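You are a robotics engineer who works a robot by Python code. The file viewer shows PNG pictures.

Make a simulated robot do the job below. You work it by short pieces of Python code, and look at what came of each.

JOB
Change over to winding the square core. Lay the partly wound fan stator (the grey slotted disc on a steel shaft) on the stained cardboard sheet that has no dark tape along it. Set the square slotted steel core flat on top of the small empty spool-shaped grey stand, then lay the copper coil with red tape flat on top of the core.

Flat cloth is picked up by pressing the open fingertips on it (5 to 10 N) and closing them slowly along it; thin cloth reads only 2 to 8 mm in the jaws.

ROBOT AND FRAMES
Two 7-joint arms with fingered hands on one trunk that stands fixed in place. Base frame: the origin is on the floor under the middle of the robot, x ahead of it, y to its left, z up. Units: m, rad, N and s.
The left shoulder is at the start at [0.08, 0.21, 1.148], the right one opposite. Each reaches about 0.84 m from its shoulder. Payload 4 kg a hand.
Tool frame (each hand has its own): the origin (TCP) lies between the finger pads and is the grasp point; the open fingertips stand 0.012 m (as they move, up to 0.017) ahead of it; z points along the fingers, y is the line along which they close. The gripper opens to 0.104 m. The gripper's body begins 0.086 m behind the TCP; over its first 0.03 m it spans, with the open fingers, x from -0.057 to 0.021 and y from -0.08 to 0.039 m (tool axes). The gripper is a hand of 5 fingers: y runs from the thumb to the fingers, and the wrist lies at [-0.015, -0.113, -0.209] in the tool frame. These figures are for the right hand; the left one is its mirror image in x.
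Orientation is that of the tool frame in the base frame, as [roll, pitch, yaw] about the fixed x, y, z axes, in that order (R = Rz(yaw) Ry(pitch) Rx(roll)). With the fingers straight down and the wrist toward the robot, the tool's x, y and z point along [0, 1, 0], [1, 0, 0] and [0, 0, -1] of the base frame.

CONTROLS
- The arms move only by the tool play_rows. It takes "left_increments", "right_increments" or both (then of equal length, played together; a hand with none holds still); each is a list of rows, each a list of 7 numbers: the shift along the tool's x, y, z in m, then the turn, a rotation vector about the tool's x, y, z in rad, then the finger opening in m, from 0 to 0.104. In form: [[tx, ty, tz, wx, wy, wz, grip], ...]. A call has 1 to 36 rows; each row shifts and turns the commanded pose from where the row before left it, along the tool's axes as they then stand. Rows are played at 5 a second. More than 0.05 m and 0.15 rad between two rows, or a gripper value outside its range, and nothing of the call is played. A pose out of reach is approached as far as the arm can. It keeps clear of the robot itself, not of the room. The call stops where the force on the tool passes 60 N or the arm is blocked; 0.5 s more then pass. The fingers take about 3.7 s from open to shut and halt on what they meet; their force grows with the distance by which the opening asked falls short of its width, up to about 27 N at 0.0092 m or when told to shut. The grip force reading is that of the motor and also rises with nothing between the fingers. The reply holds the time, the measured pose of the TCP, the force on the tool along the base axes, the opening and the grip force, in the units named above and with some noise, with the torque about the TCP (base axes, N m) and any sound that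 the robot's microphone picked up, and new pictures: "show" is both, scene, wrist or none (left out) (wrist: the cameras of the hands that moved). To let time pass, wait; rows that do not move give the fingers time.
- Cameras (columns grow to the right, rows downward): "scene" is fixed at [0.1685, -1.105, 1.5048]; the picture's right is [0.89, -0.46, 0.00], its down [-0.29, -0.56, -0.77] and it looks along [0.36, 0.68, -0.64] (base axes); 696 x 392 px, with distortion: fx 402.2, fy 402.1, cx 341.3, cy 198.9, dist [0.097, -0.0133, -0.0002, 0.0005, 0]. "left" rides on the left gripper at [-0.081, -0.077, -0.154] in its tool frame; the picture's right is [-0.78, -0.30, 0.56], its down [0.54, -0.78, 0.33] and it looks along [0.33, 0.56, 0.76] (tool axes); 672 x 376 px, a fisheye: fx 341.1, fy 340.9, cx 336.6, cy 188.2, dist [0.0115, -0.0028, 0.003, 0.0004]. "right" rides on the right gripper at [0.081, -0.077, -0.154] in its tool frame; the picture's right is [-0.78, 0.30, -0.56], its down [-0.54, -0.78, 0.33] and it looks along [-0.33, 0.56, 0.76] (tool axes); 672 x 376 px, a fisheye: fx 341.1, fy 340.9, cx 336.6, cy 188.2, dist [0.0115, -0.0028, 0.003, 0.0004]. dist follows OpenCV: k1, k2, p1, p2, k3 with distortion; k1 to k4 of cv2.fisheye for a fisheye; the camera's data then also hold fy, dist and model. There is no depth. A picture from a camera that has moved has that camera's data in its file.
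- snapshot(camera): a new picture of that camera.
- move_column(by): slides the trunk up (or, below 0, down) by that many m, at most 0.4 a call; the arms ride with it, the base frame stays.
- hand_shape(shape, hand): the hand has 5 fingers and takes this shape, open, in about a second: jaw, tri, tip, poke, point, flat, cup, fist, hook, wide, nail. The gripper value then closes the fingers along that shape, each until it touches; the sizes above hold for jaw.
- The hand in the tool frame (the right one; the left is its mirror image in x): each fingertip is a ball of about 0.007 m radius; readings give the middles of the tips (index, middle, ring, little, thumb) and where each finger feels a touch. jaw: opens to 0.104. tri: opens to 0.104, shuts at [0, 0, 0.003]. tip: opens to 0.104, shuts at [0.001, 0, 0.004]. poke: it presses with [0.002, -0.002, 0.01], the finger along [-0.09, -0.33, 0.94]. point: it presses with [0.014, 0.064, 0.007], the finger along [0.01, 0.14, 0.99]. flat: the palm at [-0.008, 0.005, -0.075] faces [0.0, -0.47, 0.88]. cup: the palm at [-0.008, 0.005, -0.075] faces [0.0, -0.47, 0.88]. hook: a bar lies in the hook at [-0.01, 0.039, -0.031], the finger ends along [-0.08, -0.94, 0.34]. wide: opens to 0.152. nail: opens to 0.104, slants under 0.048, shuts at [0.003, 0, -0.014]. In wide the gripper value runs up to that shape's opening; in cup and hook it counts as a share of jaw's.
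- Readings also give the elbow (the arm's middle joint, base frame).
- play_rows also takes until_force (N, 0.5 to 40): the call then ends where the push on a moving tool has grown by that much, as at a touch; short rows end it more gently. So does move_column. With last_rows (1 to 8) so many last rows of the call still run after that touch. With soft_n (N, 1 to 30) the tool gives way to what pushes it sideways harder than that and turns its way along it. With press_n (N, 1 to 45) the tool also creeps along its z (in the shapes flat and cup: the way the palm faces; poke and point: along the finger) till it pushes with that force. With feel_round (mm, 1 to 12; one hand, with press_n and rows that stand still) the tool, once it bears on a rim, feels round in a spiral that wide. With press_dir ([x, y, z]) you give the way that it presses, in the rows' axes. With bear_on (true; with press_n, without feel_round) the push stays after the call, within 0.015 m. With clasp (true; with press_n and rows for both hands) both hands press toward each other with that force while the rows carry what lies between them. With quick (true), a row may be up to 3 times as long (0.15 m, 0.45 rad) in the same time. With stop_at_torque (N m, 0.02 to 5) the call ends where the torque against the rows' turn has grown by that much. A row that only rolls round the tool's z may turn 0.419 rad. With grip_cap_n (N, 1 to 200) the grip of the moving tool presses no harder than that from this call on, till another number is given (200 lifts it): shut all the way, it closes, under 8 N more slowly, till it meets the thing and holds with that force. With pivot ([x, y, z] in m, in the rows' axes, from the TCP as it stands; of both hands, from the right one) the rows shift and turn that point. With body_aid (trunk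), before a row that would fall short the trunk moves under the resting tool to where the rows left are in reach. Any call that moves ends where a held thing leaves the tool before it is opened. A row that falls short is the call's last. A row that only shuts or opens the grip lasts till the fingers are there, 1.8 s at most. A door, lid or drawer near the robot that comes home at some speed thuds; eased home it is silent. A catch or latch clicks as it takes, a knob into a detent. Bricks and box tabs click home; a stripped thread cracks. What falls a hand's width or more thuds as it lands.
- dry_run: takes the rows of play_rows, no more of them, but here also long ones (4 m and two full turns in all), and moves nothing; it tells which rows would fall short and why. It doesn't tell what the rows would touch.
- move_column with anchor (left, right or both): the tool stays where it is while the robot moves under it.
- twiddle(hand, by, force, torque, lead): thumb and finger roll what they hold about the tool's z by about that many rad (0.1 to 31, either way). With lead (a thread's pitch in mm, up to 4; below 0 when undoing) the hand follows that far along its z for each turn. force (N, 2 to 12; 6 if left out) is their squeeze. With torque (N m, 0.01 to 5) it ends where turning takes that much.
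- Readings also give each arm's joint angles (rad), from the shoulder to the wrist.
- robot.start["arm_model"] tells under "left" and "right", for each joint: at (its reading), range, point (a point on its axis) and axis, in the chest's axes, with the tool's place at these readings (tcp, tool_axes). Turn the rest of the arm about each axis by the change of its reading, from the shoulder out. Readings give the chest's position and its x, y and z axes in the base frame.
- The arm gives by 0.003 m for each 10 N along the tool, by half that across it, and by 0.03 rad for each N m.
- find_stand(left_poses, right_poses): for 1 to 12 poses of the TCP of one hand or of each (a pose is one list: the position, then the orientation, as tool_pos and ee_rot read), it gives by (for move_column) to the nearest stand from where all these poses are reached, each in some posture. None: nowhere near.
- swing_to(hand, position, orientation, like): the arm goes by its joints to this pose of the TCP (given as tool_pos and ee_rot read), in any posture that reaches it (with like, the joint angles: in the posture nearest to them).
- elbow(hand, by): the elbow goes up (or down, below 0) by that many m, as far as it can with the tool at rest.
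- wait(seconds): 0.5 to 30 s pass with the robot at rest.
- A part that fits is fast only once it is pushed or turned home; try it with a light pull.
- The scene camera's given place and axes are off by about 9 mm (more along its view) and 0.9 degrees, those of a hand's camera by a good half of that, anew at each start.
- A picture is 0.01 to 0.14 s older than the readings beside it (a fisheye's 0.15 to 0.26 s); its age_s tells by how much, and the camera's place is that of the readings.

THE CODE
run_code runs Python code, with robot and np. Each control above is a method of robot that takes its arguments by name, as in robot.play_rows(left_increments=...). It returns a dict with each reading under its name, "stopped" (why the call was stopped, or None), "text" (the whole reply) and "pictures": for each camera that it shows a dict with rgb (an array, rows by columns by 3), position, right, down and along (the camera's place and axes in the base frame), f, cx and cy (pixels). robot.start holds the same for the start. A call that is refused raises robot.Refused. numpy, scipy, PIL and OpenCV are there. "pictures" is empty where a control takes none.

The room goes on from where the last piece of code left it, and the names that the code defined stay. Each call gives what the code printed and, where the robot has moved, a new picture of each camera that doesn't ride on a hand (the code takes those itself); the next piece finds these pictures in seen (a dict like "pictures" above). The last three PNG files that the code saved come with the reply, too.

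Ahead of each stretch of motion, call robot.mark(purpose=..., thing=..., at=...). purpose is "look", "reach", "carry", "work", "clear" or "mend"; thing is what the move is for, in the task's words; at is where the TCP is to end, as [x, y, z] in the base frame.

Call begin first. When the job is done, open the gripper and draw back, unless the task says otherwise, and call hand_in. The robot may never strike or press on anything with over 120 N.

Request:
begin()

```text
The code runs in /workdir/runs/start0.
time_s: 0.0
left_tool_pos: [0.5791, -0.0142, 1.0912]
left_ee_rot: [-3.139, -0.002, 1.572]
left_force: [-0.8, 0.1, -0.5]
left_wrist_torque: [0.05, 0.0, 0.0]
left_finger_gap: 0.1036
left_gripper_force: 0.1
left_shape: jaw
left_fingertips: [[-0.0059, 0.0585, 0.0026], [0.011, 0.0594, 0.0044], [0.0282, 0.06, 0.0005], [0.0425, 0.0568, -0.019], [0.0003, -0.0593, 0.0023]]
left_joint angles: [-0.182, 1.367, -0.524, 1.257, 0.257, -1.946, 0.635]
left_elbow: [0.3669, 0.1686, 1.0689]
right_tool_pos: [0.4014, -0.4157, 1.0401]
right_ee_rot: [-3.141, -0.002, 1.57]
right_force: [-0.2, 0.1, 0.0]
right_wrist_torque: [-0.01, -0.01, 0.01]
right_finger_gap: 0.1036
right_gripper_force: 0.0
right_shape: jaw
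right_fingertips: [[0.0058, 0.0579, 0.0031], [-0.0107, 0.0589, 0.0038], [-0.0281, 0.059, -0.0002], [-0.0429, 0.0571, -0.0189], [-0.0004, -0.0594, 0.0023]]
right_joint angles: [1.223, 1.033, -0.478, 1.897, 1.021, -2.014, 0.002]
right_elbow: [0.1551, -0.4489, 0.9815]
trunk travel left (down, up): [-0.523, 0.317]
chest position: [0.0027, -0.0013, 1.1488]
chest axes: [[1.0, 0.0002, -0.0026], [-0.0002, 1.0, 0.0014], [0.0026, -0.0014, 1.0]]
at 0 s; pictures: scene
```

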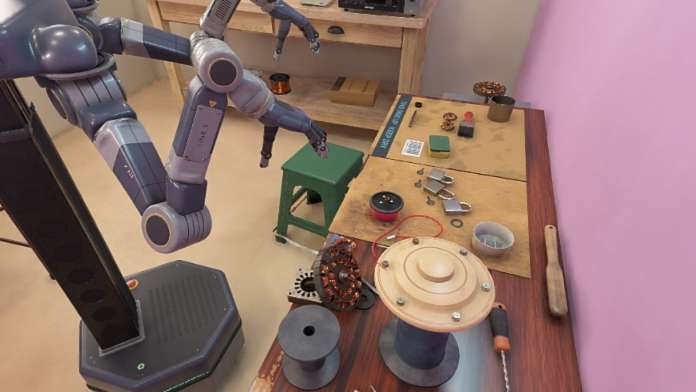

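```python
import numpy as np, cv2
from PIL import Image
print(robot.start.keys())
print(robot.start['arm_model'])
pics={}
for c in ['scene','left','right']:
    r=robot.snapshot(camera=c)
    p=r['pictures'][c]; pics[c]=p
    print(c,{k:v for k,v in p.items() if k!='rgb'})
im=Image.fromarray(pics['scene']['rgb'])
im.crop((240,180,560,392)).resize((1600,1060),Image.LANCZOS).save('a.png')
Image.fromarray(pics['left']['rgb']).resize((1344,752),Image.LANCZOS).save('b.png')
Image.fromarray(pics['right']['rgb']).resize((1344,752),Image.LANCZOS).save('c.png')
```

```text
dict_keys(['stopped', 'text', 'time_s', 'left_tool_pos', 'left_ee_rot', 'left_force', 'left_wrist_torque', 'left_finger_gap', 'left_gripper_force', 'left_shape', 'left_fingertips', 'left_joint angles', 'left_elbow', 'right_tool_pos', 'right_ee_rot', 'right_force', 'right_wrist_torque', 'right_finger_gap', 'right_gripper_force', 'right_shape', 'right_fingertips', 'right_joint angles', 'right_elbow', 'trunk travel left (down, up)', 'chest position', 'chest axes', 'pictures', 'arm_model'])
{'left': {'at': [-0.18134, 1.36607, -0.52308, 1.25629, 0.25587, -1.94639, 0.63582], 'range': [[-1.8675, 1.8675], [-1.15192, 2.16421], [-2.56563, 2.56563], [0.03491, 2.56563], [-2.86234, 2.86234], [-2.00713, 2.00713], [-3.00197, 3.00197]], 'point': [[0.0768, 0.2117, 0.07], [0.077, 0.2116, 0.0], [0.1637, 0.1957, -0.018], [0.3644, 0.169, -0.0771], [0.3826, 0.1163, 0.0035], [0.4591, 0.0039, 0.1556], [0.5014, 0.0038, 0.0998]], 'axis': [[-0.0026, 0.0014, 1.0], [-0.1803, -0.9836, 0.0009], [-0.9636, 0.1768, 0.2006], [-0.2548, -0.8345, -0.4886], [-0.375, 0.551, -0.7455], [-0.4721, -0.8056, -0.358], [-0.6047, 0.0004, 0.7965]], 'slides': [False, False, False, False, False, False, False], 'tcp': [0.5734, -0.0113, -0.0532], 'tool_axes': [[-0.0011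, 1.0, -0.0013], [1.0, 0.0011, 0.0036], [0.0036, -0.0013, -1.0]]}, 'right': {'at': [1.224, 1.03358, -0.47787, 1.89735, 1.02102, -2.01376, 0.00209], 'range': [[-1.8675, 1.8675], [-1.15192, 2.16421], [-2.56563, 2.56563], [0.03491, 2.56563], [-2.86234, 2.86234], [-2.00713, 2.00713], [-3.00197, 3.00197]], 'point': [[0.0768, -0.2083, 0.0706], [0.077, -0.2084, 0.0006], [0.1034, -0.2811, -0.0453], [0.1533, -0.4456, -0.1676], [0.1881, -0.4282, -0.0777], [0.282, -0.4274, 0.1035], [0.3243, -0.4275, 0.0478]], 'axis': [[0.0026, -0.0014, -1.0], [-0.9405, -0.3399, -0.002], [0.2934, -0.8087, -0.5098], [-0.7562, -0.5226, 0.3939], [0.4599, 0.0037, 0.8879], [0.0018, -1.0, 0.0032], [0.6051, -0.0015, -0.7962]], 'slides': [False, False, False, False, False, False, False], 'tcp': [0.3963, -0.4128, -0.1053], 'tool_axes': [[-0.0002, 1.0, -0.002], [1.0, 0.0002, 0.0041], [0.0041, -0.002, -1.0]]}}
scene {'position': array([ 0.1685, -1.105 ,  1.5048]), 'right': array([ 0.8872, -0.4613,  0.    ]), 'down': array([-0.2934, -0.5642, -0.7718]), 'along': array([ 0.356 ,  0.6847, -0.6359]), 'f': 402.2, 'cx': 341.3, 'cy': 198.9, 'fy': 402.1, 'dist': array([ 0.097 , -0.0133, -0.0002,  0.0005,  0.    ]), 'model': 'radial', 'age_s': 0.055}
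left {'position': array([ 0.5044, -0.0949,  1.2447]), 'right': array([-0.2951, -0.776 , -0.5574]), 'down': array([-0.7789,  0.5332, -0.3301]), 'along': array([ 0.5535,  0.3367, -0.7618]), 'f': 341.1, 'cx': 336.6, 'cy': 188.2, 'fy': 340.9, 'dist': array([ 0.0115, -0.0028,  0.003 ,  0.0004]), 'model': 'fisheye', 'age_s': 0.197}
right {'position': array([ 0.3236, -0.3346,  1.1941]), 'right': array([ 0.2962, -0.7768,  0.5557]), 'down': array([-0.7775, -0.534 , -0.332 ]), 'along': array([ 0.5547, -0.3338, -0.7622]), 'f': 341.1, 'cx': 336.6, 'cy': 188.2, 'fy': 340.9, 'dist': array([ 0.0115, -0.0028,  0.003 ,  0.0004]), 'model': 'fisheye', 'age_s': 0.22}
at 0 s; pictures: a.png, b.png, c.png
```

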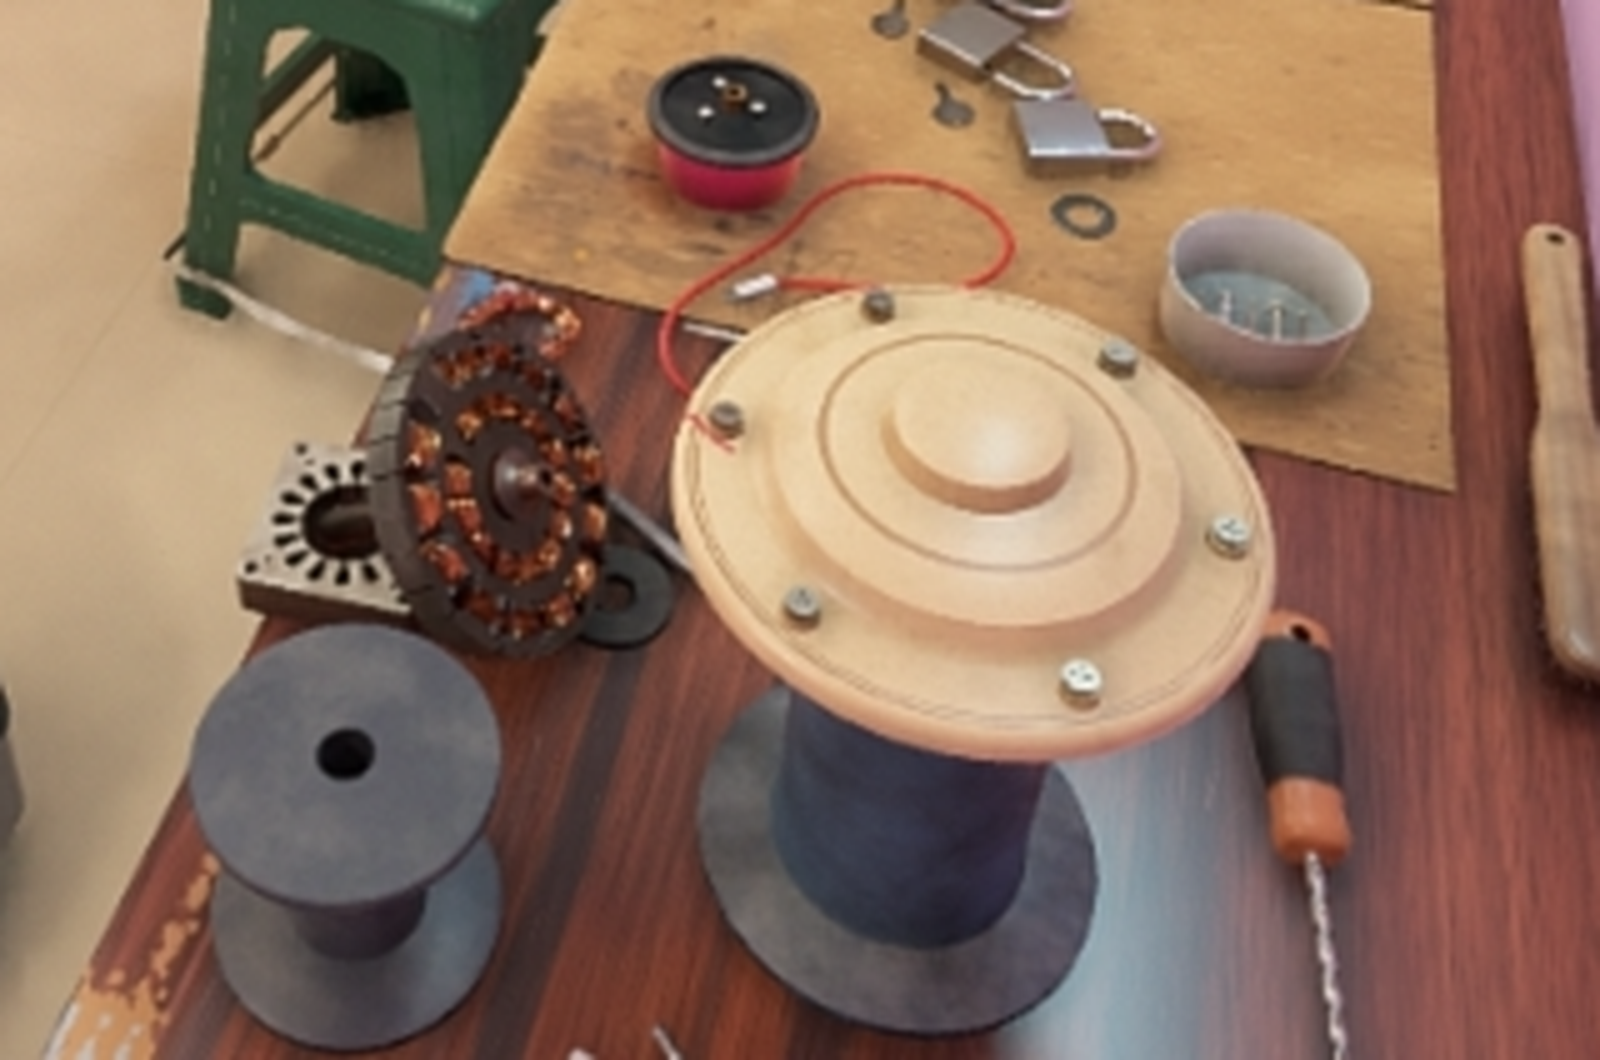

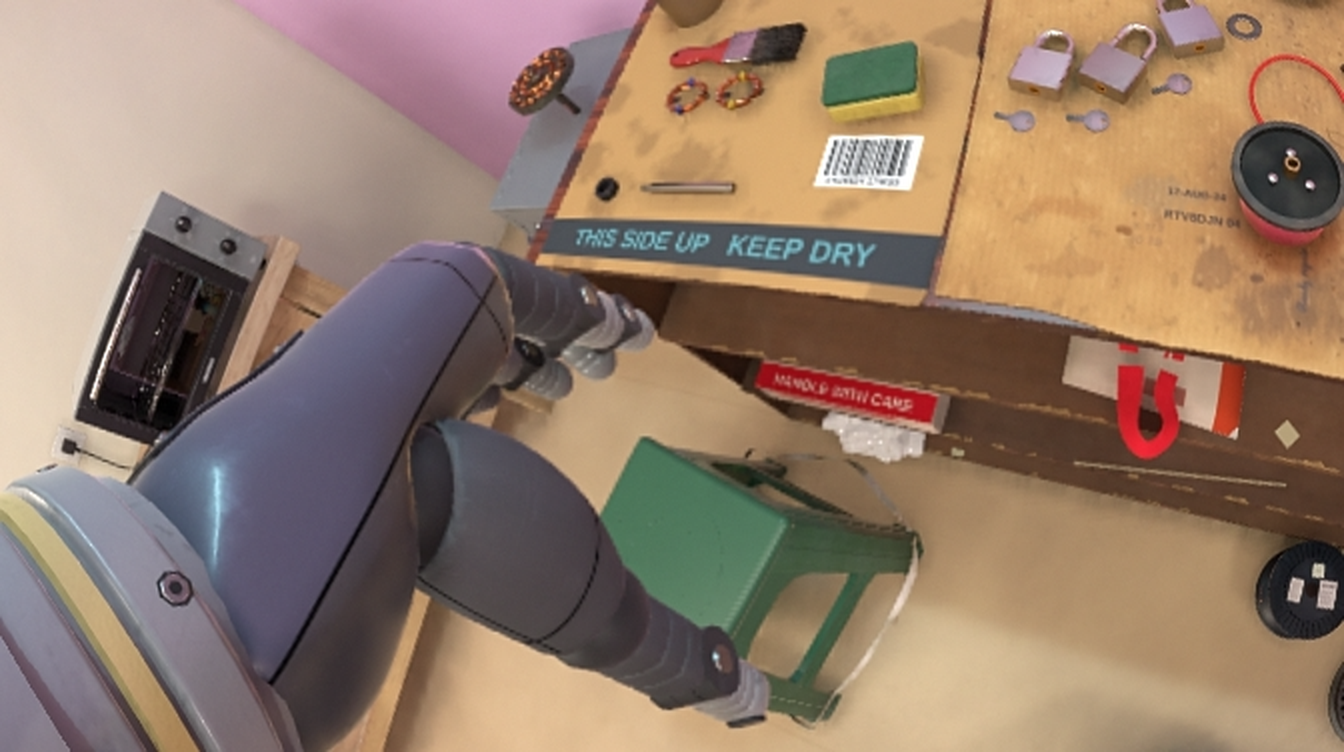

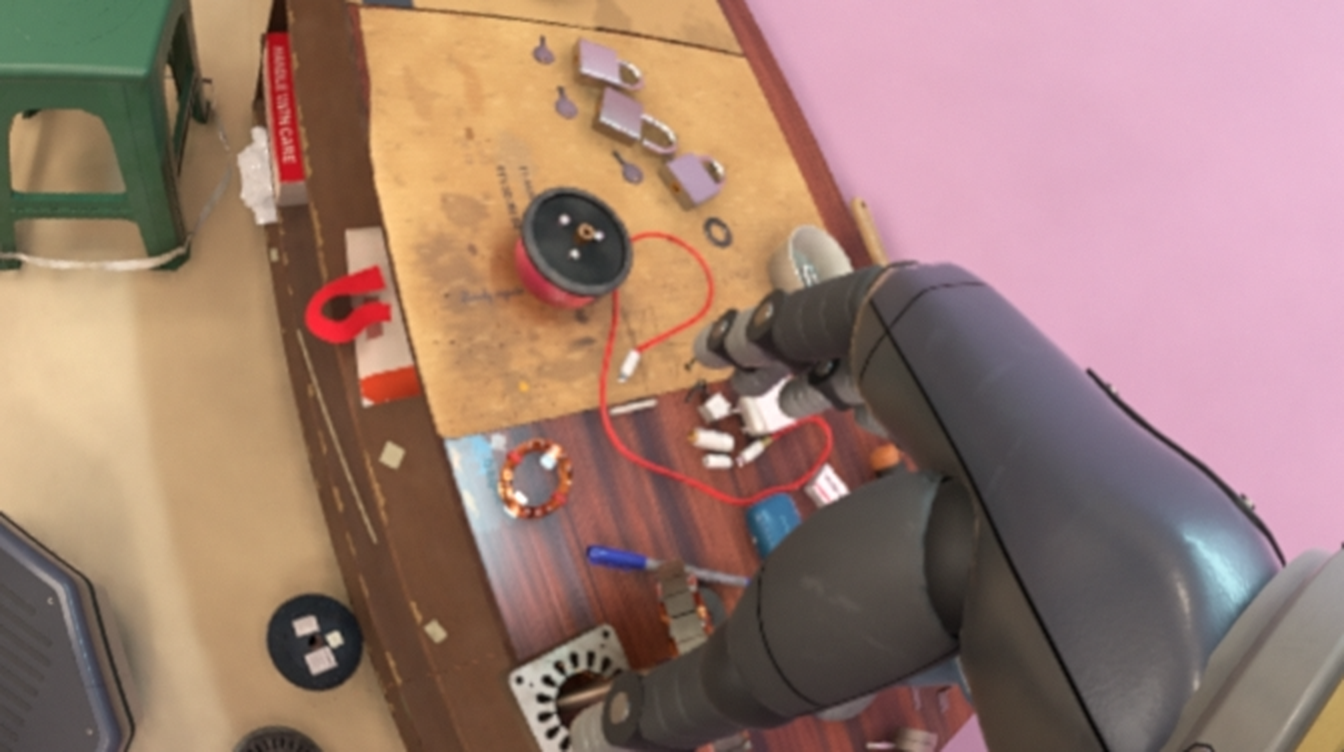

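```python
from scipy.spatial.transform import Rotation as Rot
from scipy.optimize import least_squares
def snap(c,n=6):
    acc=[]
    for i in range(n):
        r=robot.snapshot(camera=c); p=r['pictures'][c]; acc.append(p['rgb'].astype(float))
    p=dict(p); p['rgb']=np.clip(np.mean(acc,0)+.5,0,255).astype(np.uint8)
    return p
def KM(p): return np.array([[p['f'],0,p['cx']],[0,p['fy'],p['cy']],[0,0,1.]])
def RM(p):
    R=np.array([p['right'],p['down'],p['along']]).T
    u,s,vt=np.linalg.svd(R); return u@vt
def ray(p,uv):
    uv=np.array(uv,float).reshape(-1,1,2)
    if p['model']=='fisheye': n=cv2.fisheye.undistortPoints(uv,KM(p),np.array(p['dist']))
    else: n=cv2.undistortPoints(uv,KM(p),np.array(p['dist']))
    n=n.reshape(-1,2); d=np.c_[n,np.ones(len(n))]@RM(p).T
    return (d/np.linalg.norm(d,axis=1)[:,None]).squeeze()
def proj(p,X):
    X=np.array(X,float).reshape(-1,3); Xc=(X-p['position'])@RM(p)
    if p['model']=='fisheye':
        r=np.hypot(Xc[:,0],Xc[:,1]); th=np.arctan2(r,Xc[:,2]); k=p['dist']
        td=th*(1+k[0]*th**2+k[1]*th**4+k[2]*th**6+k[3]*th**8); s=td/np.maximum(r,1e-12)
        return np.c_[p['f']*Xc[:,0]*s+p['cx'],p['fy']*Xc[:,1]*s+p['cy']].squeeze()
    uv,_=cv2.projectPoints(Xc,np.zeros(3),np.zeros(3),KM(p),np.array(p['dist']))
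    return uv.reshape(-1,2).squeeze()
def onz(p,uv,z):
    d=np.atleast_2d(ray(p,uv)); t=(z-p['position'][2])/d[:,2]
    return (p['position']+d*t[:,None]).squeeze()
def tri(obs):
    A=np.zeros((3,3));b=np.zeros(3)
    for p,uv in obs:
        d=ray(p,uv);M=np.eye(3)-np.outer(d,d);A+=M;b+=M@p['position']
    X=np.linalg.solve(A,b)
    return X,[float(np.linalg.norm(np.cross(X-p['position'],ray(p,uv)))) for p,uv in obs]
def crop(p,box,s,name,pts=None,lines=None,grid=10):
    x0,y0,x1,y1=box
    im=np.array(Image.fromarray(p['rgb']).crop(box).resize(((x1-x0)*s,(y1-y0)*s),Image.BICUBIC)).copy()
    f=lambda uv:(int(round((uv[0]-x0+.5)*s-.5)),int(round((uv[1]-y0+.5)*s-.5)))
    if grid:
        for x in range(-(-x0//grid)*grid,x1,grid):
            u=f((x,y0))[0]; cv2.line(im,(u,0),(u,10),(255,255,0),1); cv2.putText(im,str(x),(u-12,22),0,0.4,(255,255,0),1)
            for y in range(-(-y0//grid)*grid,y1,grid):
                cv2.circle(im,f((x,y)),1,(255,255,0),-1)
        for y in range(-(-y0//grid)*grid,y1,grid):
            v=f((x0,y))[1]; cv2.line(im,(0,v),(10,v),(255,255,0),1); cv2.putText(im,str(y),(12,v+4),0,0.4,(255,255,0),1)
    if pts is not None:
        for X in pts: cv2.circle(im,f(proj(p,X)),4,(0,255,0),1)
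    if lines is not None:
        for L in lines:
            uv=proj(p,L); cv2.polylines(im,[np.array([f(a) for a in uv])],False,(0,255,0),1,cv2.LINE_AA)
    Image.fromarray(im).save(name)
S0=snap('scene');L0=snap('left');R0=snap('right')
crop(S0,(270,225,400,345),10,'a.png')
crop(R0,(220,200,400,376),7,'b.png')
crop(S0,(320,80,560,290),6,'c.png',grid=20)
```

```text
at 0 s; pictures: a.png, b.png, c.png
```

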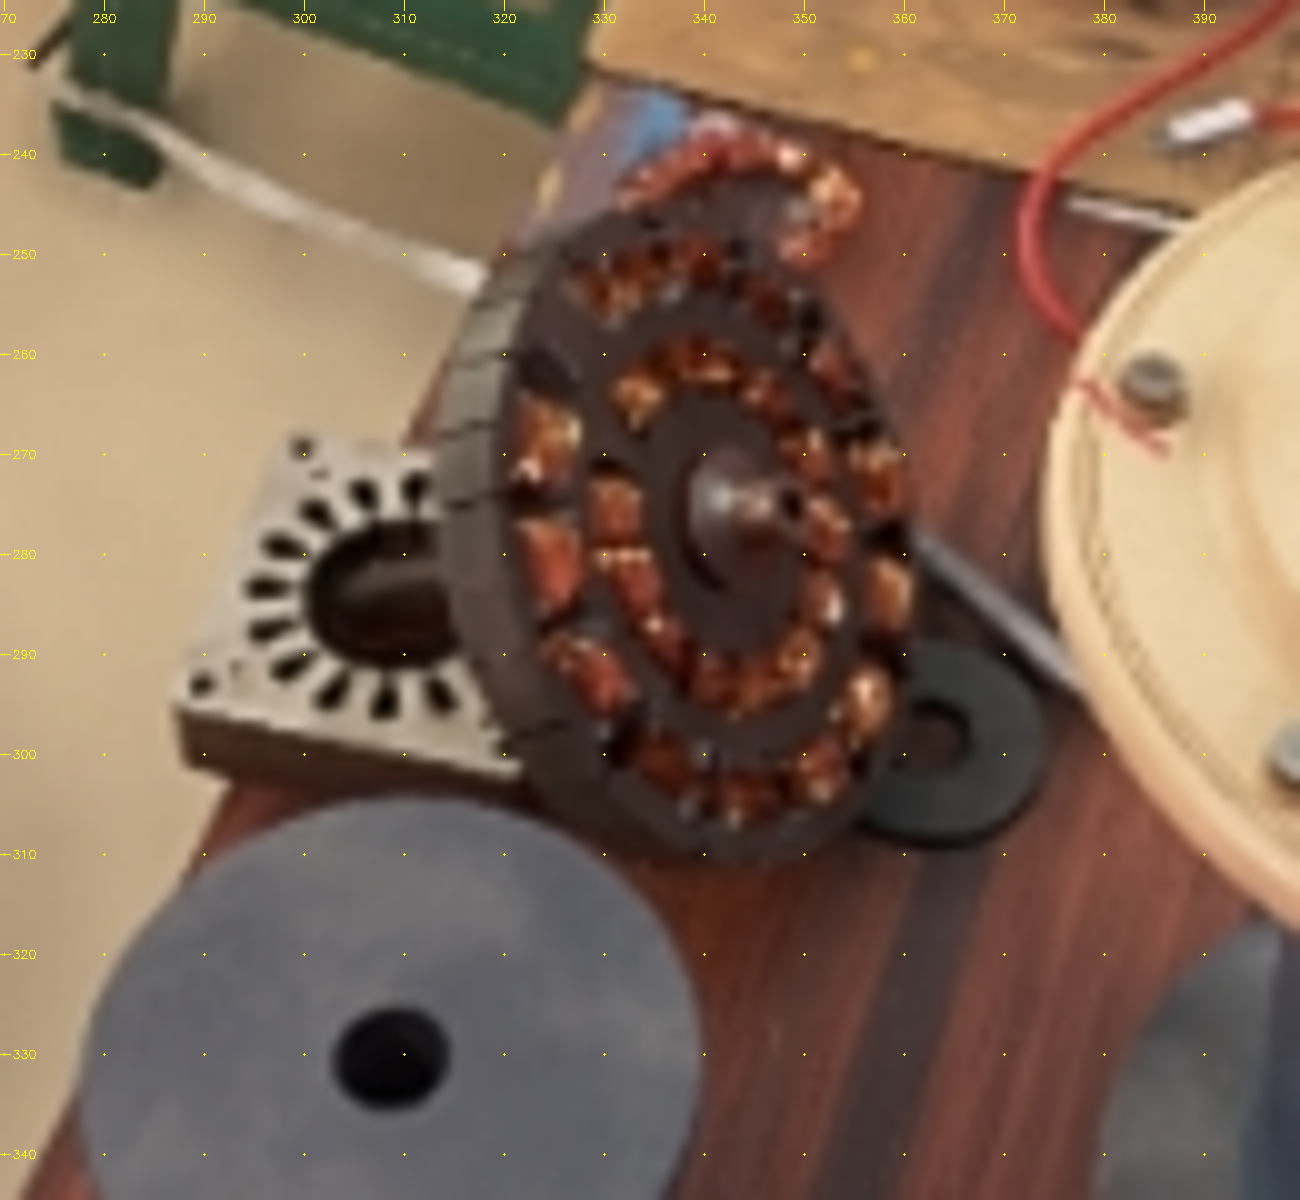

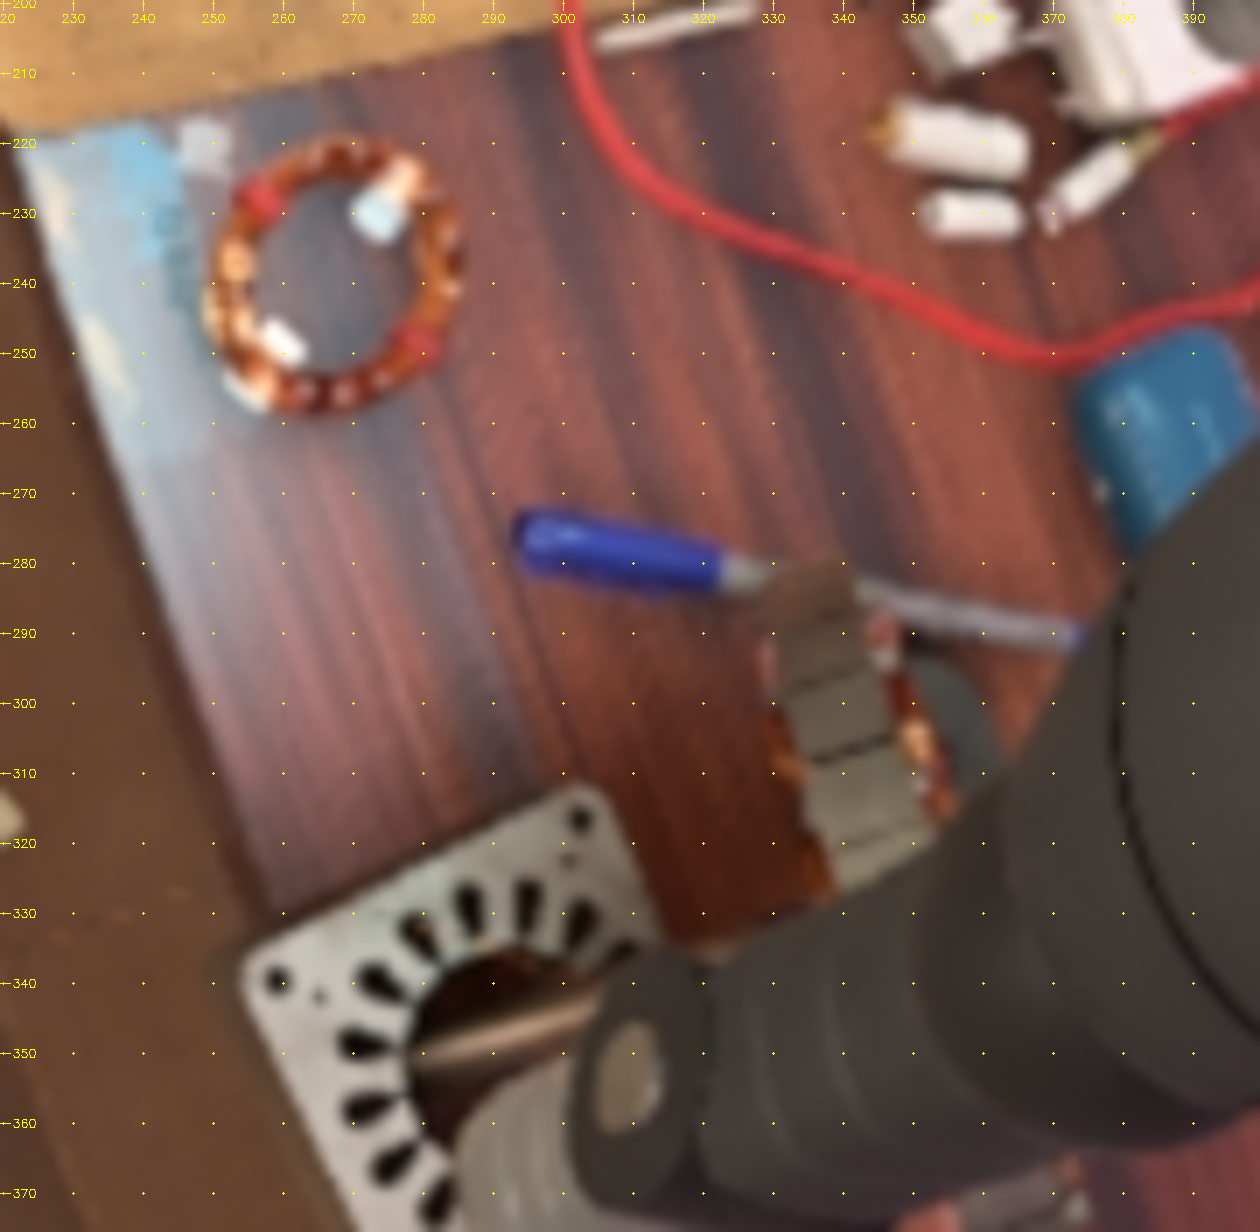

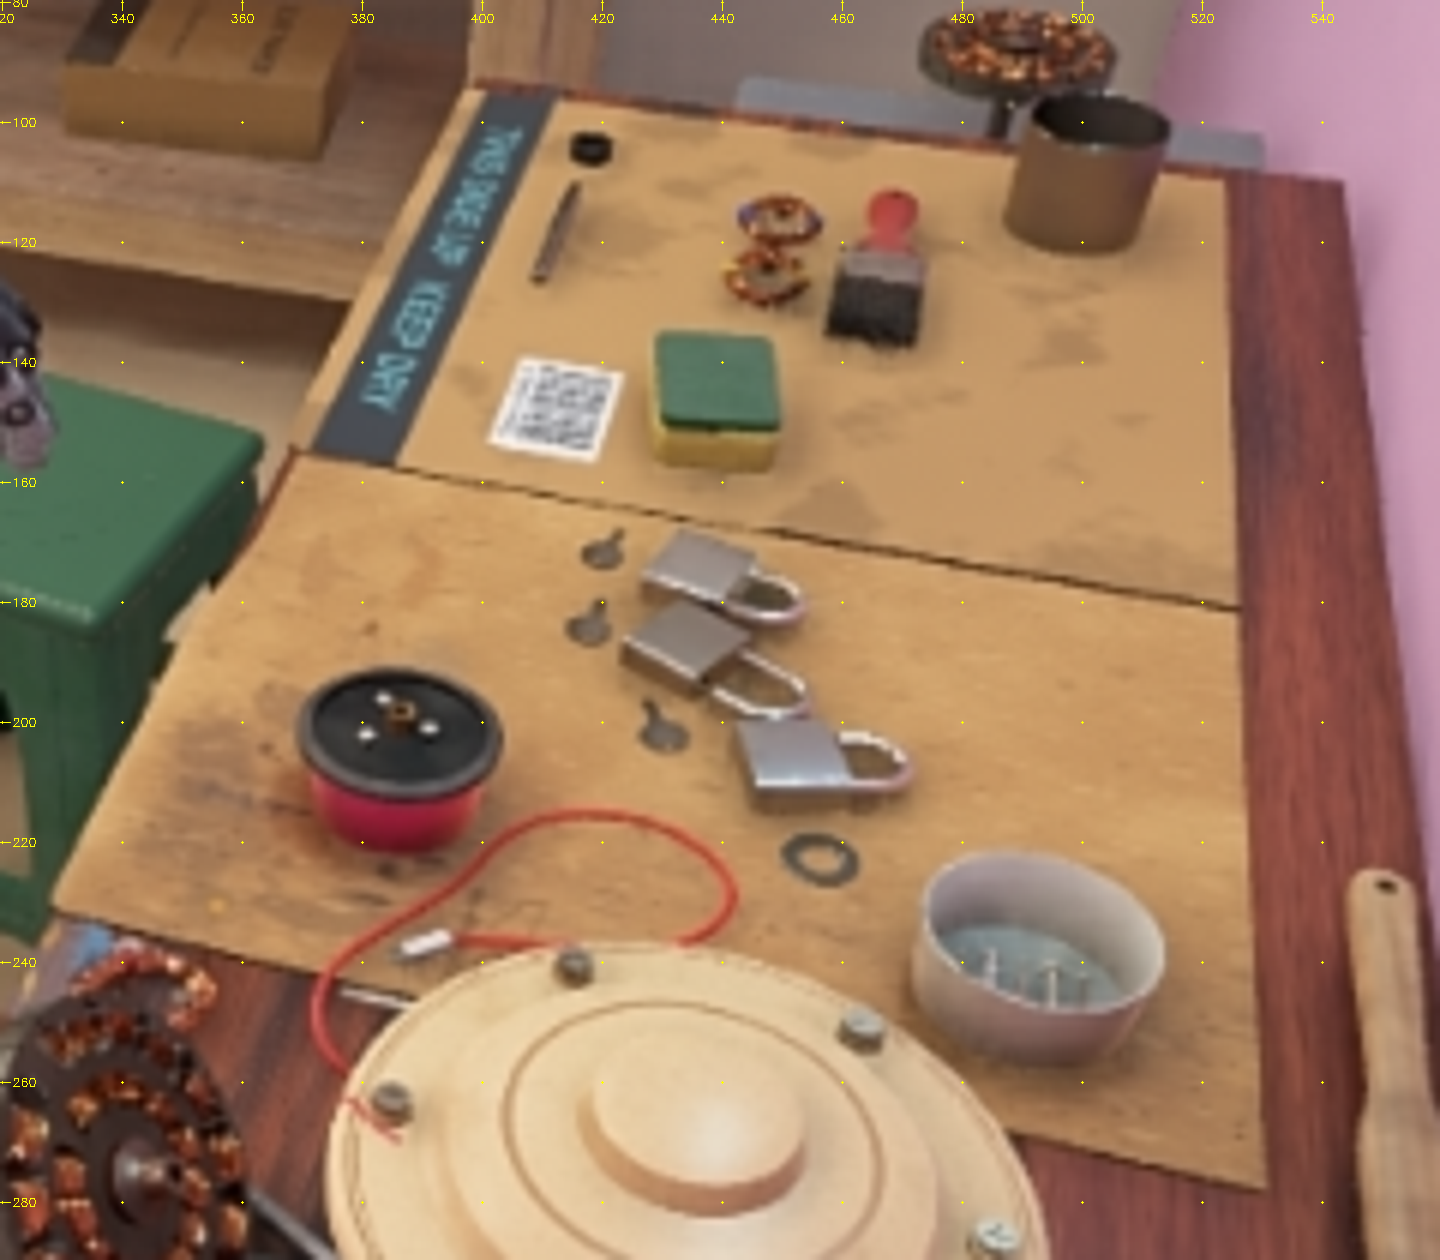

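```python
crop(R0,(170,0,450,230),5,'a.png',grid=20)
crop(L0,(440,0,672,200),6,'b.png',grid=20)
crop(S0,(240,280,400,392),9,'c.png',grid=10)
```

```text
at 0 s; pictures: a.png, b.png, c.png
```

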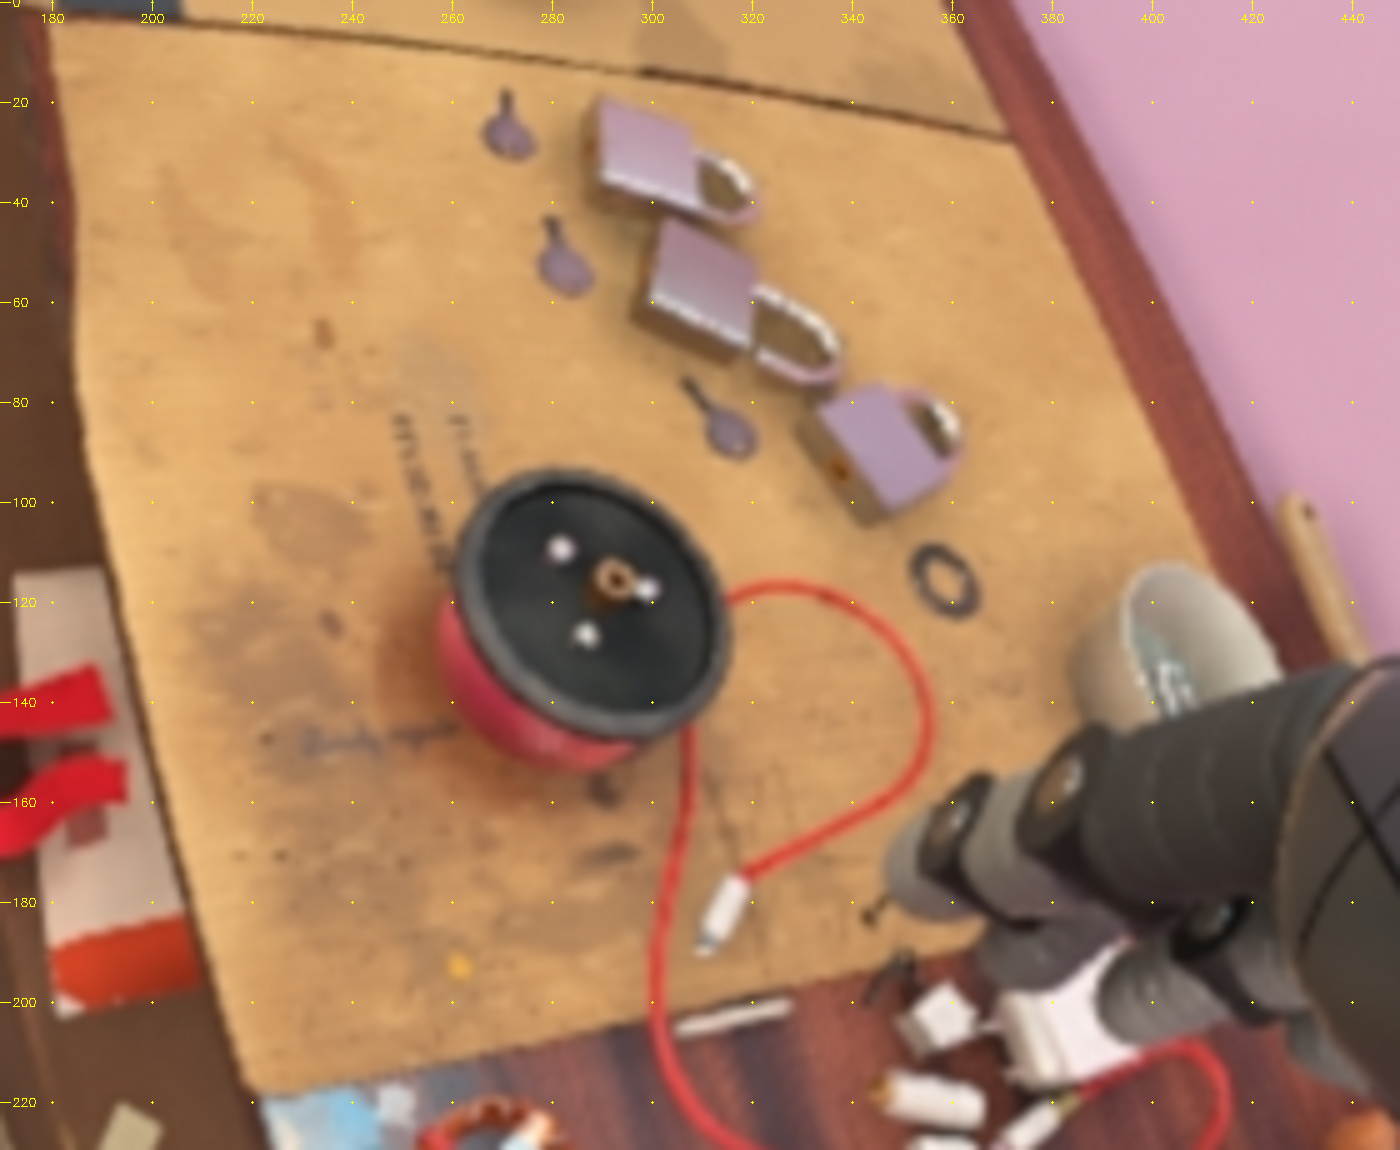

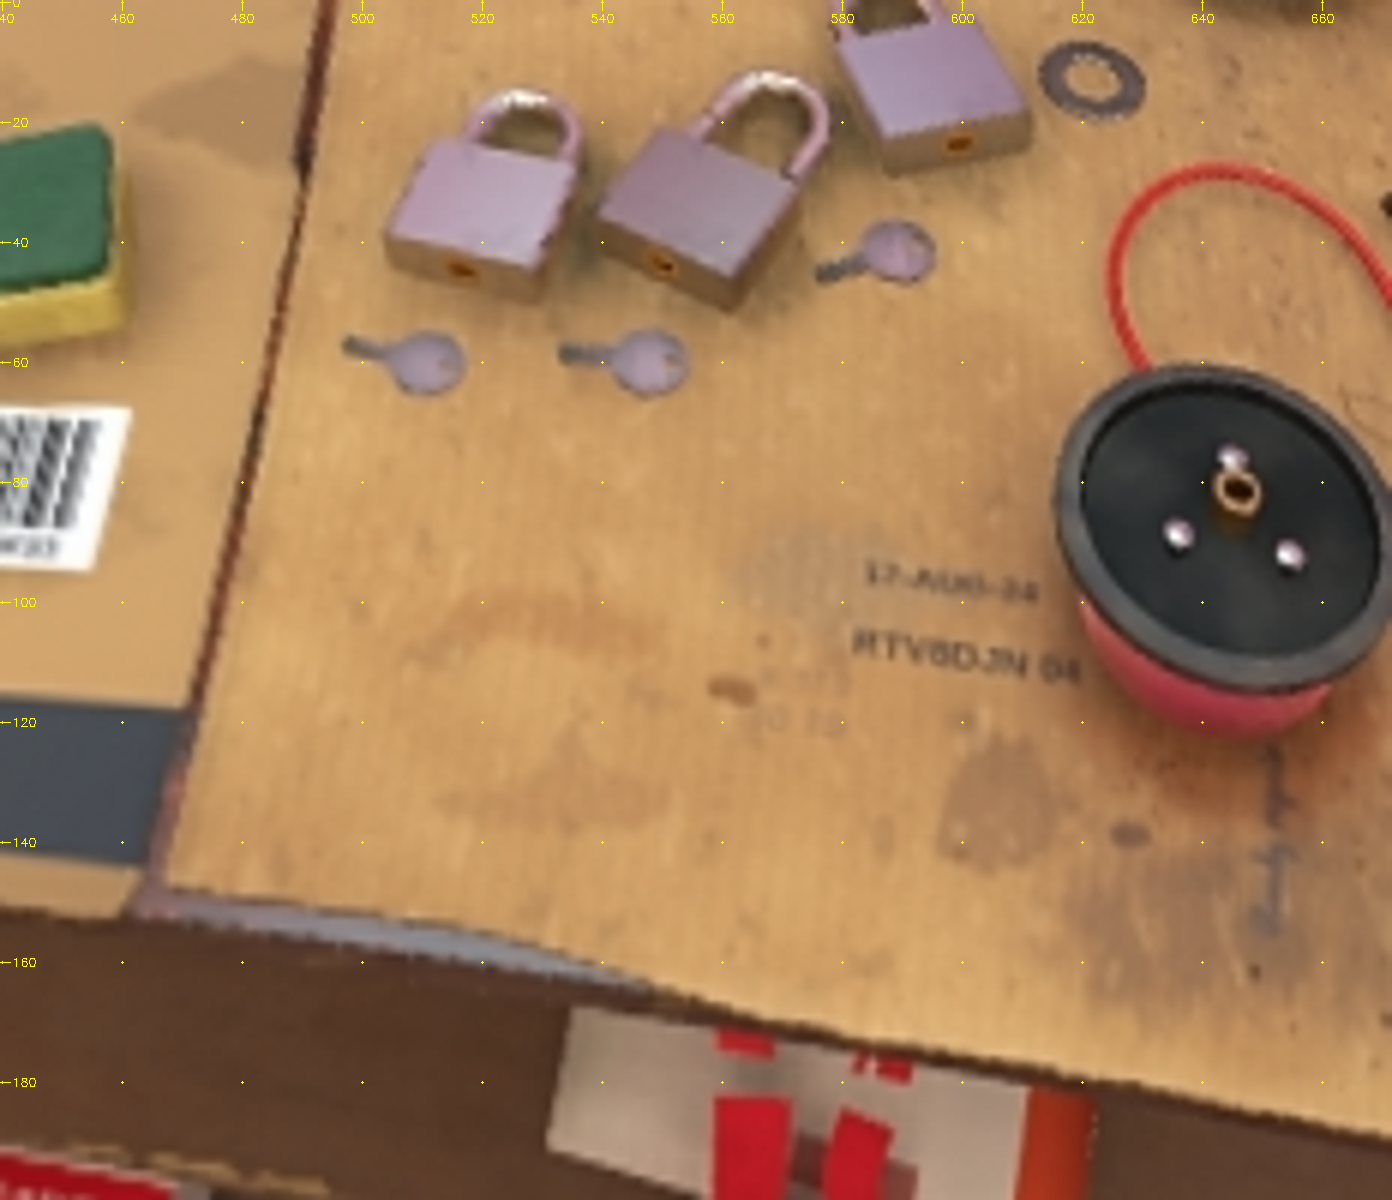

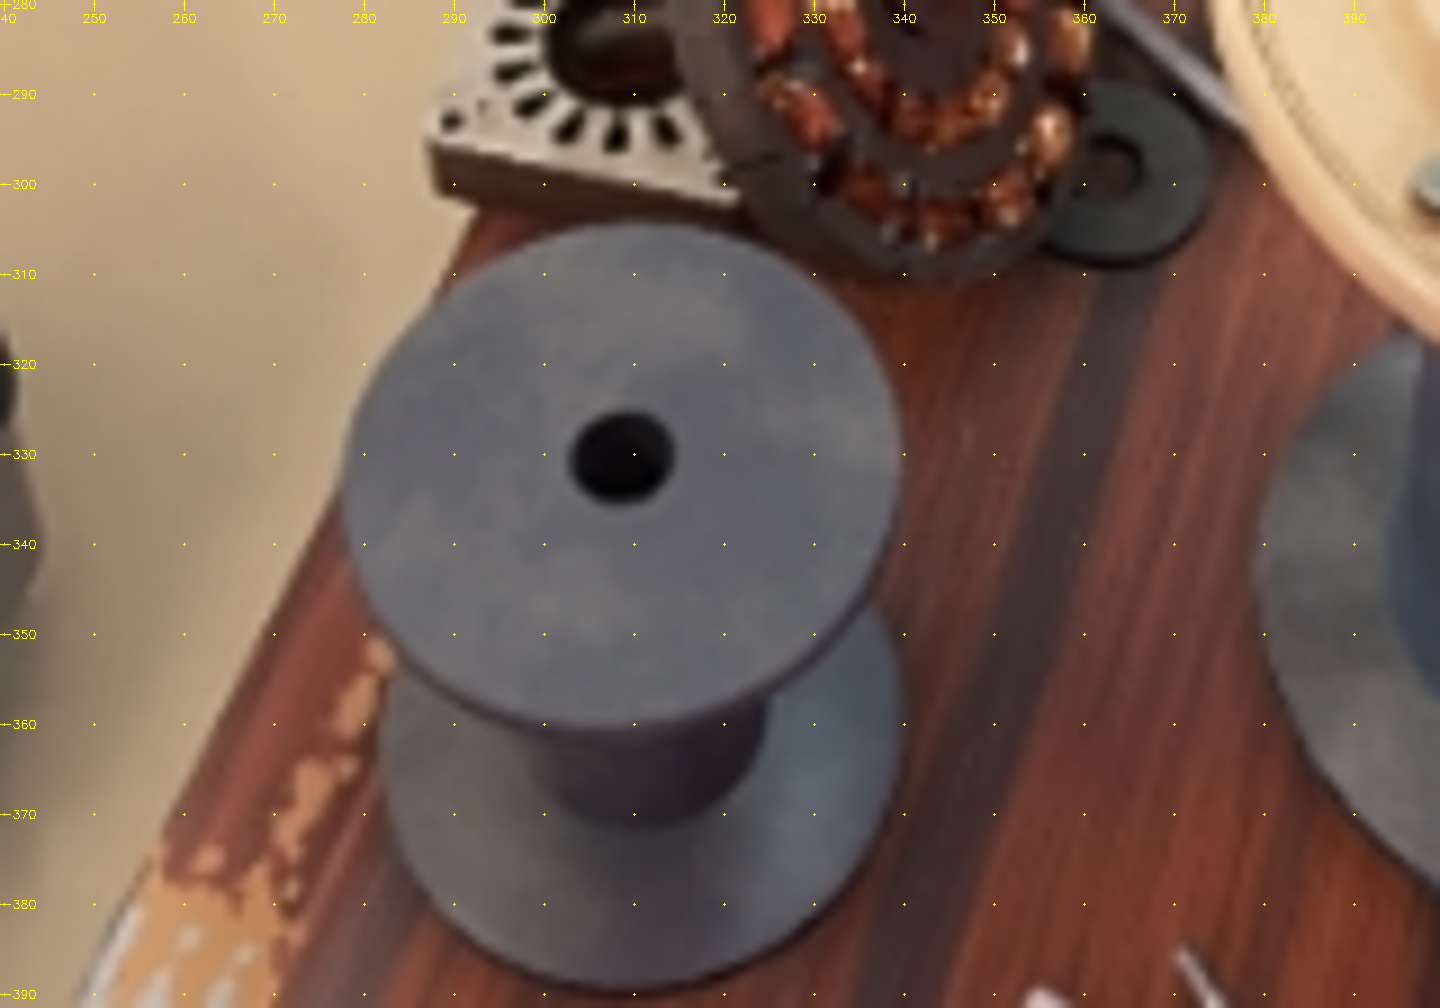

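```python
def cv_(x0,y0,s): return lambda X,Y:((X+.5)/s+x0-.5,(Y+.5)/s+y0-.5)
sc=cv_(320,80,6); ra=cv_(170,0,5); lb=cv_(440,0,6); sa=cv_(270,225,10); rb=cv_(220,200,7)
S0['cam']='scene';L0['cam']='left';R0['cam']='right'
F={
'key1':[(S0,sc(602,552)),(R0,ra(509,138)),(L0,lb(427,363))],
'key2':[(S0,sc(588,628)),(R0,ra(566,272)),(L0,lb(650,362))],
'key3':[(S0,sc(664,735)),(R0,ra(731,436)),(L0,lb(898,251))],
'washer':[(S0,sc(820,859)),(R0,ra(945,581)),(L0,lb(1092,80))],
'brass':[(S0,sc(401,710)),(R0,ra(616,579)),(L0,lb(1238,489))],
's1':[(S0,sc(383,698)),(R0,ra(561,548)),(L0,lb(1179,535))],
's2':[(S0,sc(429,727)),(R0,ra(646,589)),(L0,lb(1232,457))],
's3':[(S0,sc(367,734)),(R0,ra(586,635)),(L0,lb(1291,554))],
'ydot':[(S0,sc(217,905)),(R0,ra(460,966))],
'cnear':[(S0,sc(53,905)),(R0,ra(250,1092))],
'cfr':[(S0,sc(1240,612)),(R0,ra(1015,143))],
'cfl':[(S0,sc(302,457)),(R0,ra(48,22)),(L0,lb(165,886))],
'brown':[(S0,sc(371,628)),(R0,ra(323,333)),(L0,lb(731,690))],
'dark':[(S0,sc(266,747)),(R0,ra(331,624)),(L0,lb(1129,833))],
'spat':[(S0,sc(1386,885)),(R0,ra(1308,511))],
'coreh1':[(S0,sa(302,447)),(R0,rb(277,979))],
}
for k,o in F.items(): print(k,np.round(tri(o)[0],4),np.round(tri(o)[1],4))
CORR={'scene':np.zeros(6),'left':np.zeros(6),'right':np.zeros(6)}
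def corr(p,c=None):
    if c is None: c=CORR[p['cam']]
    q=dict(p);R=RM(p); q['position']=p['position']+R@c[:3]; R2=R@Rot.from_rotvec(c[3:]).as_matrix()
    q['right'],q['down'],q['along']=R2.T; return q
def bundle(F,flat=[],extra=None):
    names=list(F); X0=np.array([tri(F[k])[0] for k in names])
    cams=['scene','left','right']
    sig={'scene':[.005,.005,.008,.009,.009,.009],'left':[.003,.003,.004,.005,.005,.005],'right':[.003,.003,.004,.005,.005,.005]}
    def res(x):
        C={c:x[6*i:6*i+6] for i,c in enumerate(cams)}; X=x[19:].reshape(-1,3); r=[]
        for c in cams: r+=list(C[c]/sig[c])
        cache={}
        for k,P in zip(names,X):
            for p,uv in F[k]:
                if id(p) not in cache: cache[id(p)]=corr(p,C[p['cam']])
                r+=list((proj(cache[id(p)],P)-uv)/0.4)
            if k in flat: r.append((P[2]-x[18]-flat[k])/0.0007)
        if extra: r+=list(extra(C,x[18]))
        return np.array(r)
    s=least_squares(res,np.r_[np.zeros(18),X0[0,2],X0.ravel()],loss='soft_l1',x_scale=0.005)
    cov=np.linalg.inv(s.jac.T@s.jac); sd=np.sqrt(np.diag(cov))
    for i,c in enumerate(cams): CORR[c]=s.x[6*i:6*i+6]; print(c,np.round(CORR[c],4),np.round(sd[6*i:6*i+6],4))
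    print('z card',s.x[18],sd[18],'cost',s.cost)
    return {k:P for k,P in zip(names,s.x[19:].reshape(-1,3))}
flat={'key1':.002,'key2':.002,'key3':.002,'washer':.001,'ydot':0,'cnear':0,'cfr':0,'cfl':0,'brown':0,'dark':0}
P=bundle(F,flat)
for k in P: print(k,np.round(P[k],4))
```

```text
key1 [ 0.8839 -0.276   0.7465] [0.0044 0.0078 0.0043]
key2 [ 0.8382 -0.3282  0.7461] [0.0038 0.0065 0.0037]
key3 [ 0.8199 -0.417   0.7459] [0.0029 0.0049 0.0031]
washer [ 0.829  -0.522   0.7458] [0.0028 0.0038 0.0023]
brass [ 0.6757 -0.3981  0.8014] [0.0021 0.0041 0.003 ]
s1 [ 0.6784 -0.3794  0.7946] [0.0025 0.0044 0.0031]
s2 [ 0.6852 -0.4086  0.7952] [0.002  0.0037 0.0028]
s3 [ 0.6566 -0.3998  0.7951] [0.0018 0.004  0.0031]
ydot [ 0.5682 -0.4201  0.74  ] [0.0009 0.0009]
cnear [ 0.5012 -0.3832  0.7368] [0.003 0.003]
cfr [ 1.1526 -0.4643  0.74  ] [0.0065 0.0065]
cfl [ 0.7906 -0.1131  0.7426] [0.0068 0.0114 0.0059]
brown [ 0.7398 -0.274   0.7444] [0.0042 0.0075 0.0045]
dark [ 0.642  -0.3353  0.7452] [0.0025 0.0055 0.0041]
spat [ 0.9998 -0.6697  0.7811] [0.0035 0.0035]
coreh1 [ 0.3699 -0.4968  0.7657] [0.0034 0.0034]
scene [ 0.0007  0.0016  0.0011  0.0075 -0.0077 -0.0047] [0.0044 0.0046 0.0073 0.0041 0.0047 0.0041]
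left [-0.0009  0.0021 -0.007   0.0016 -0.0002  0.0062] [0.003  0.0031 0.0053 0.0039 0.0045 0.0049]
right [ 0.0006 -0.001   0.008  -0.0058  0.0048 -0.0043] [0.0027 0.0026 0.0051 0.0045 0.0036 0.004 ]
z card 0.755514829798035 0.006997694436865227 cost 9.723578399410407
key1 [ 0.8701 -0.2781  0.7576]
key2 [ 0.8253 -0.3293  0.7575]
key3 [ 0.8073 -0.4163  0.7573]
washer [ 0.8168 -0.5193  0.7566]
brass [ 0.6662 -0.3977  0.8113]
s1 [ 0.669  -0.3795  0.8047]
s2 [ 0.6757 -0.4081  0.8051]
s3 [ 0.6475 -0.3994  0.805 ]
ydot [ 0.5595 -0.4222  0.7557]
cnear [ 0.4929 -0.3868  0.7552]
cfr [ 1.1267 -0.4649  0.7555]
cfl [ 0.7778 -0.1185  0.7554]
brown [ 0.7291 -0.2761  0.7556]
dark [ 0.6336 -0.3363  0.7557]
spat [ 0.9838 -0.6649  0.7921]
coreh1 [ 0.3686 -0.4964  0.7761]
at 0 s; pictures: none, as the robot has not moved
```

```python
st=robot.snapshot(camera='scene')
def pose(r,h): return np.array(r[h+'_tool_pos']),Rot.from_euler('xyz',r[h+'_ee_rot']).as_matrix()
def tips(r,h):
    p,R=pose(r,h); return p+np.array(r[h+'_fingertips'])@R.T
def ball(p,X,rad=.007):
    d=X-p['position'];d/=np.linalg.norm(d);a=np.cross(d,[0,0,1.]);a/=np.linalg.norm(a);b=np.cross(d,a)
    t=np.linspace(0,2*np.pi,30);return X+rad*(np.outer(np.cos(t),a)+np.outer(np.sin(t),b))
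T=np.r_[tips(st,'right'),tips(st,'left')]
crop(corr(S0),(250,20,350,180),8,'a.png',lines=[ball(corr(S0),X) for X in T])
crop(R0,(260,130,440,376),5,'b.png',lines=[ball(R0,X) for X in T[:5]])
crop(L0,(230,120,410,376),5,'c.png',lines=[ball(L0,X) for X in T[5:]])
print(st['text'])
```

```text
Traceback (most recent call last):
  File "code5", line 9, in <module>
    T=np.r_[tips(st,'right'),tips(st,'left')]
            ~~~~^^^^^^^^^^^^
  File "code5", line 5, in tips
    p,R=pose(r,h); return p+np.array(r[h+'_fingertips'])@R.T
        ~~~~^^^^^
  File "code5", line 3, in pose
    def pose(r,h): return np.array(r[h+'_tool_pos']),Rot.from_euler('xyz',r[h+'_ee_rot']).as_matrix()
                                   ~^^^^^^^^^^^^^^^
KeyError: 'right_tool_pos'
at 0 s; pictures: none, as the robot has not moved
```

```python
print(st.keys(),st['text'])
st=robot.start
T=np.r_[tips(st,'right'),tips(st,'left')]
crop(corr(S0),(250,20,350,180),8,'a.png',lines=[ball(corr(S0),X) for X in T])
crop(R0,(260,130,440,376),5,'b.png',lines=[ball(R0,X) for X in T[:5]])
crop(L0,(230,120,410,376),5,'c.png',lines=[ball(L0,X) for X in T[5:]])
```

```text
dict_keys(['stopped', 'text', 'taken', 'pictures']) taken
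at 0 s; pictures: a.png, b.png, c.png
```

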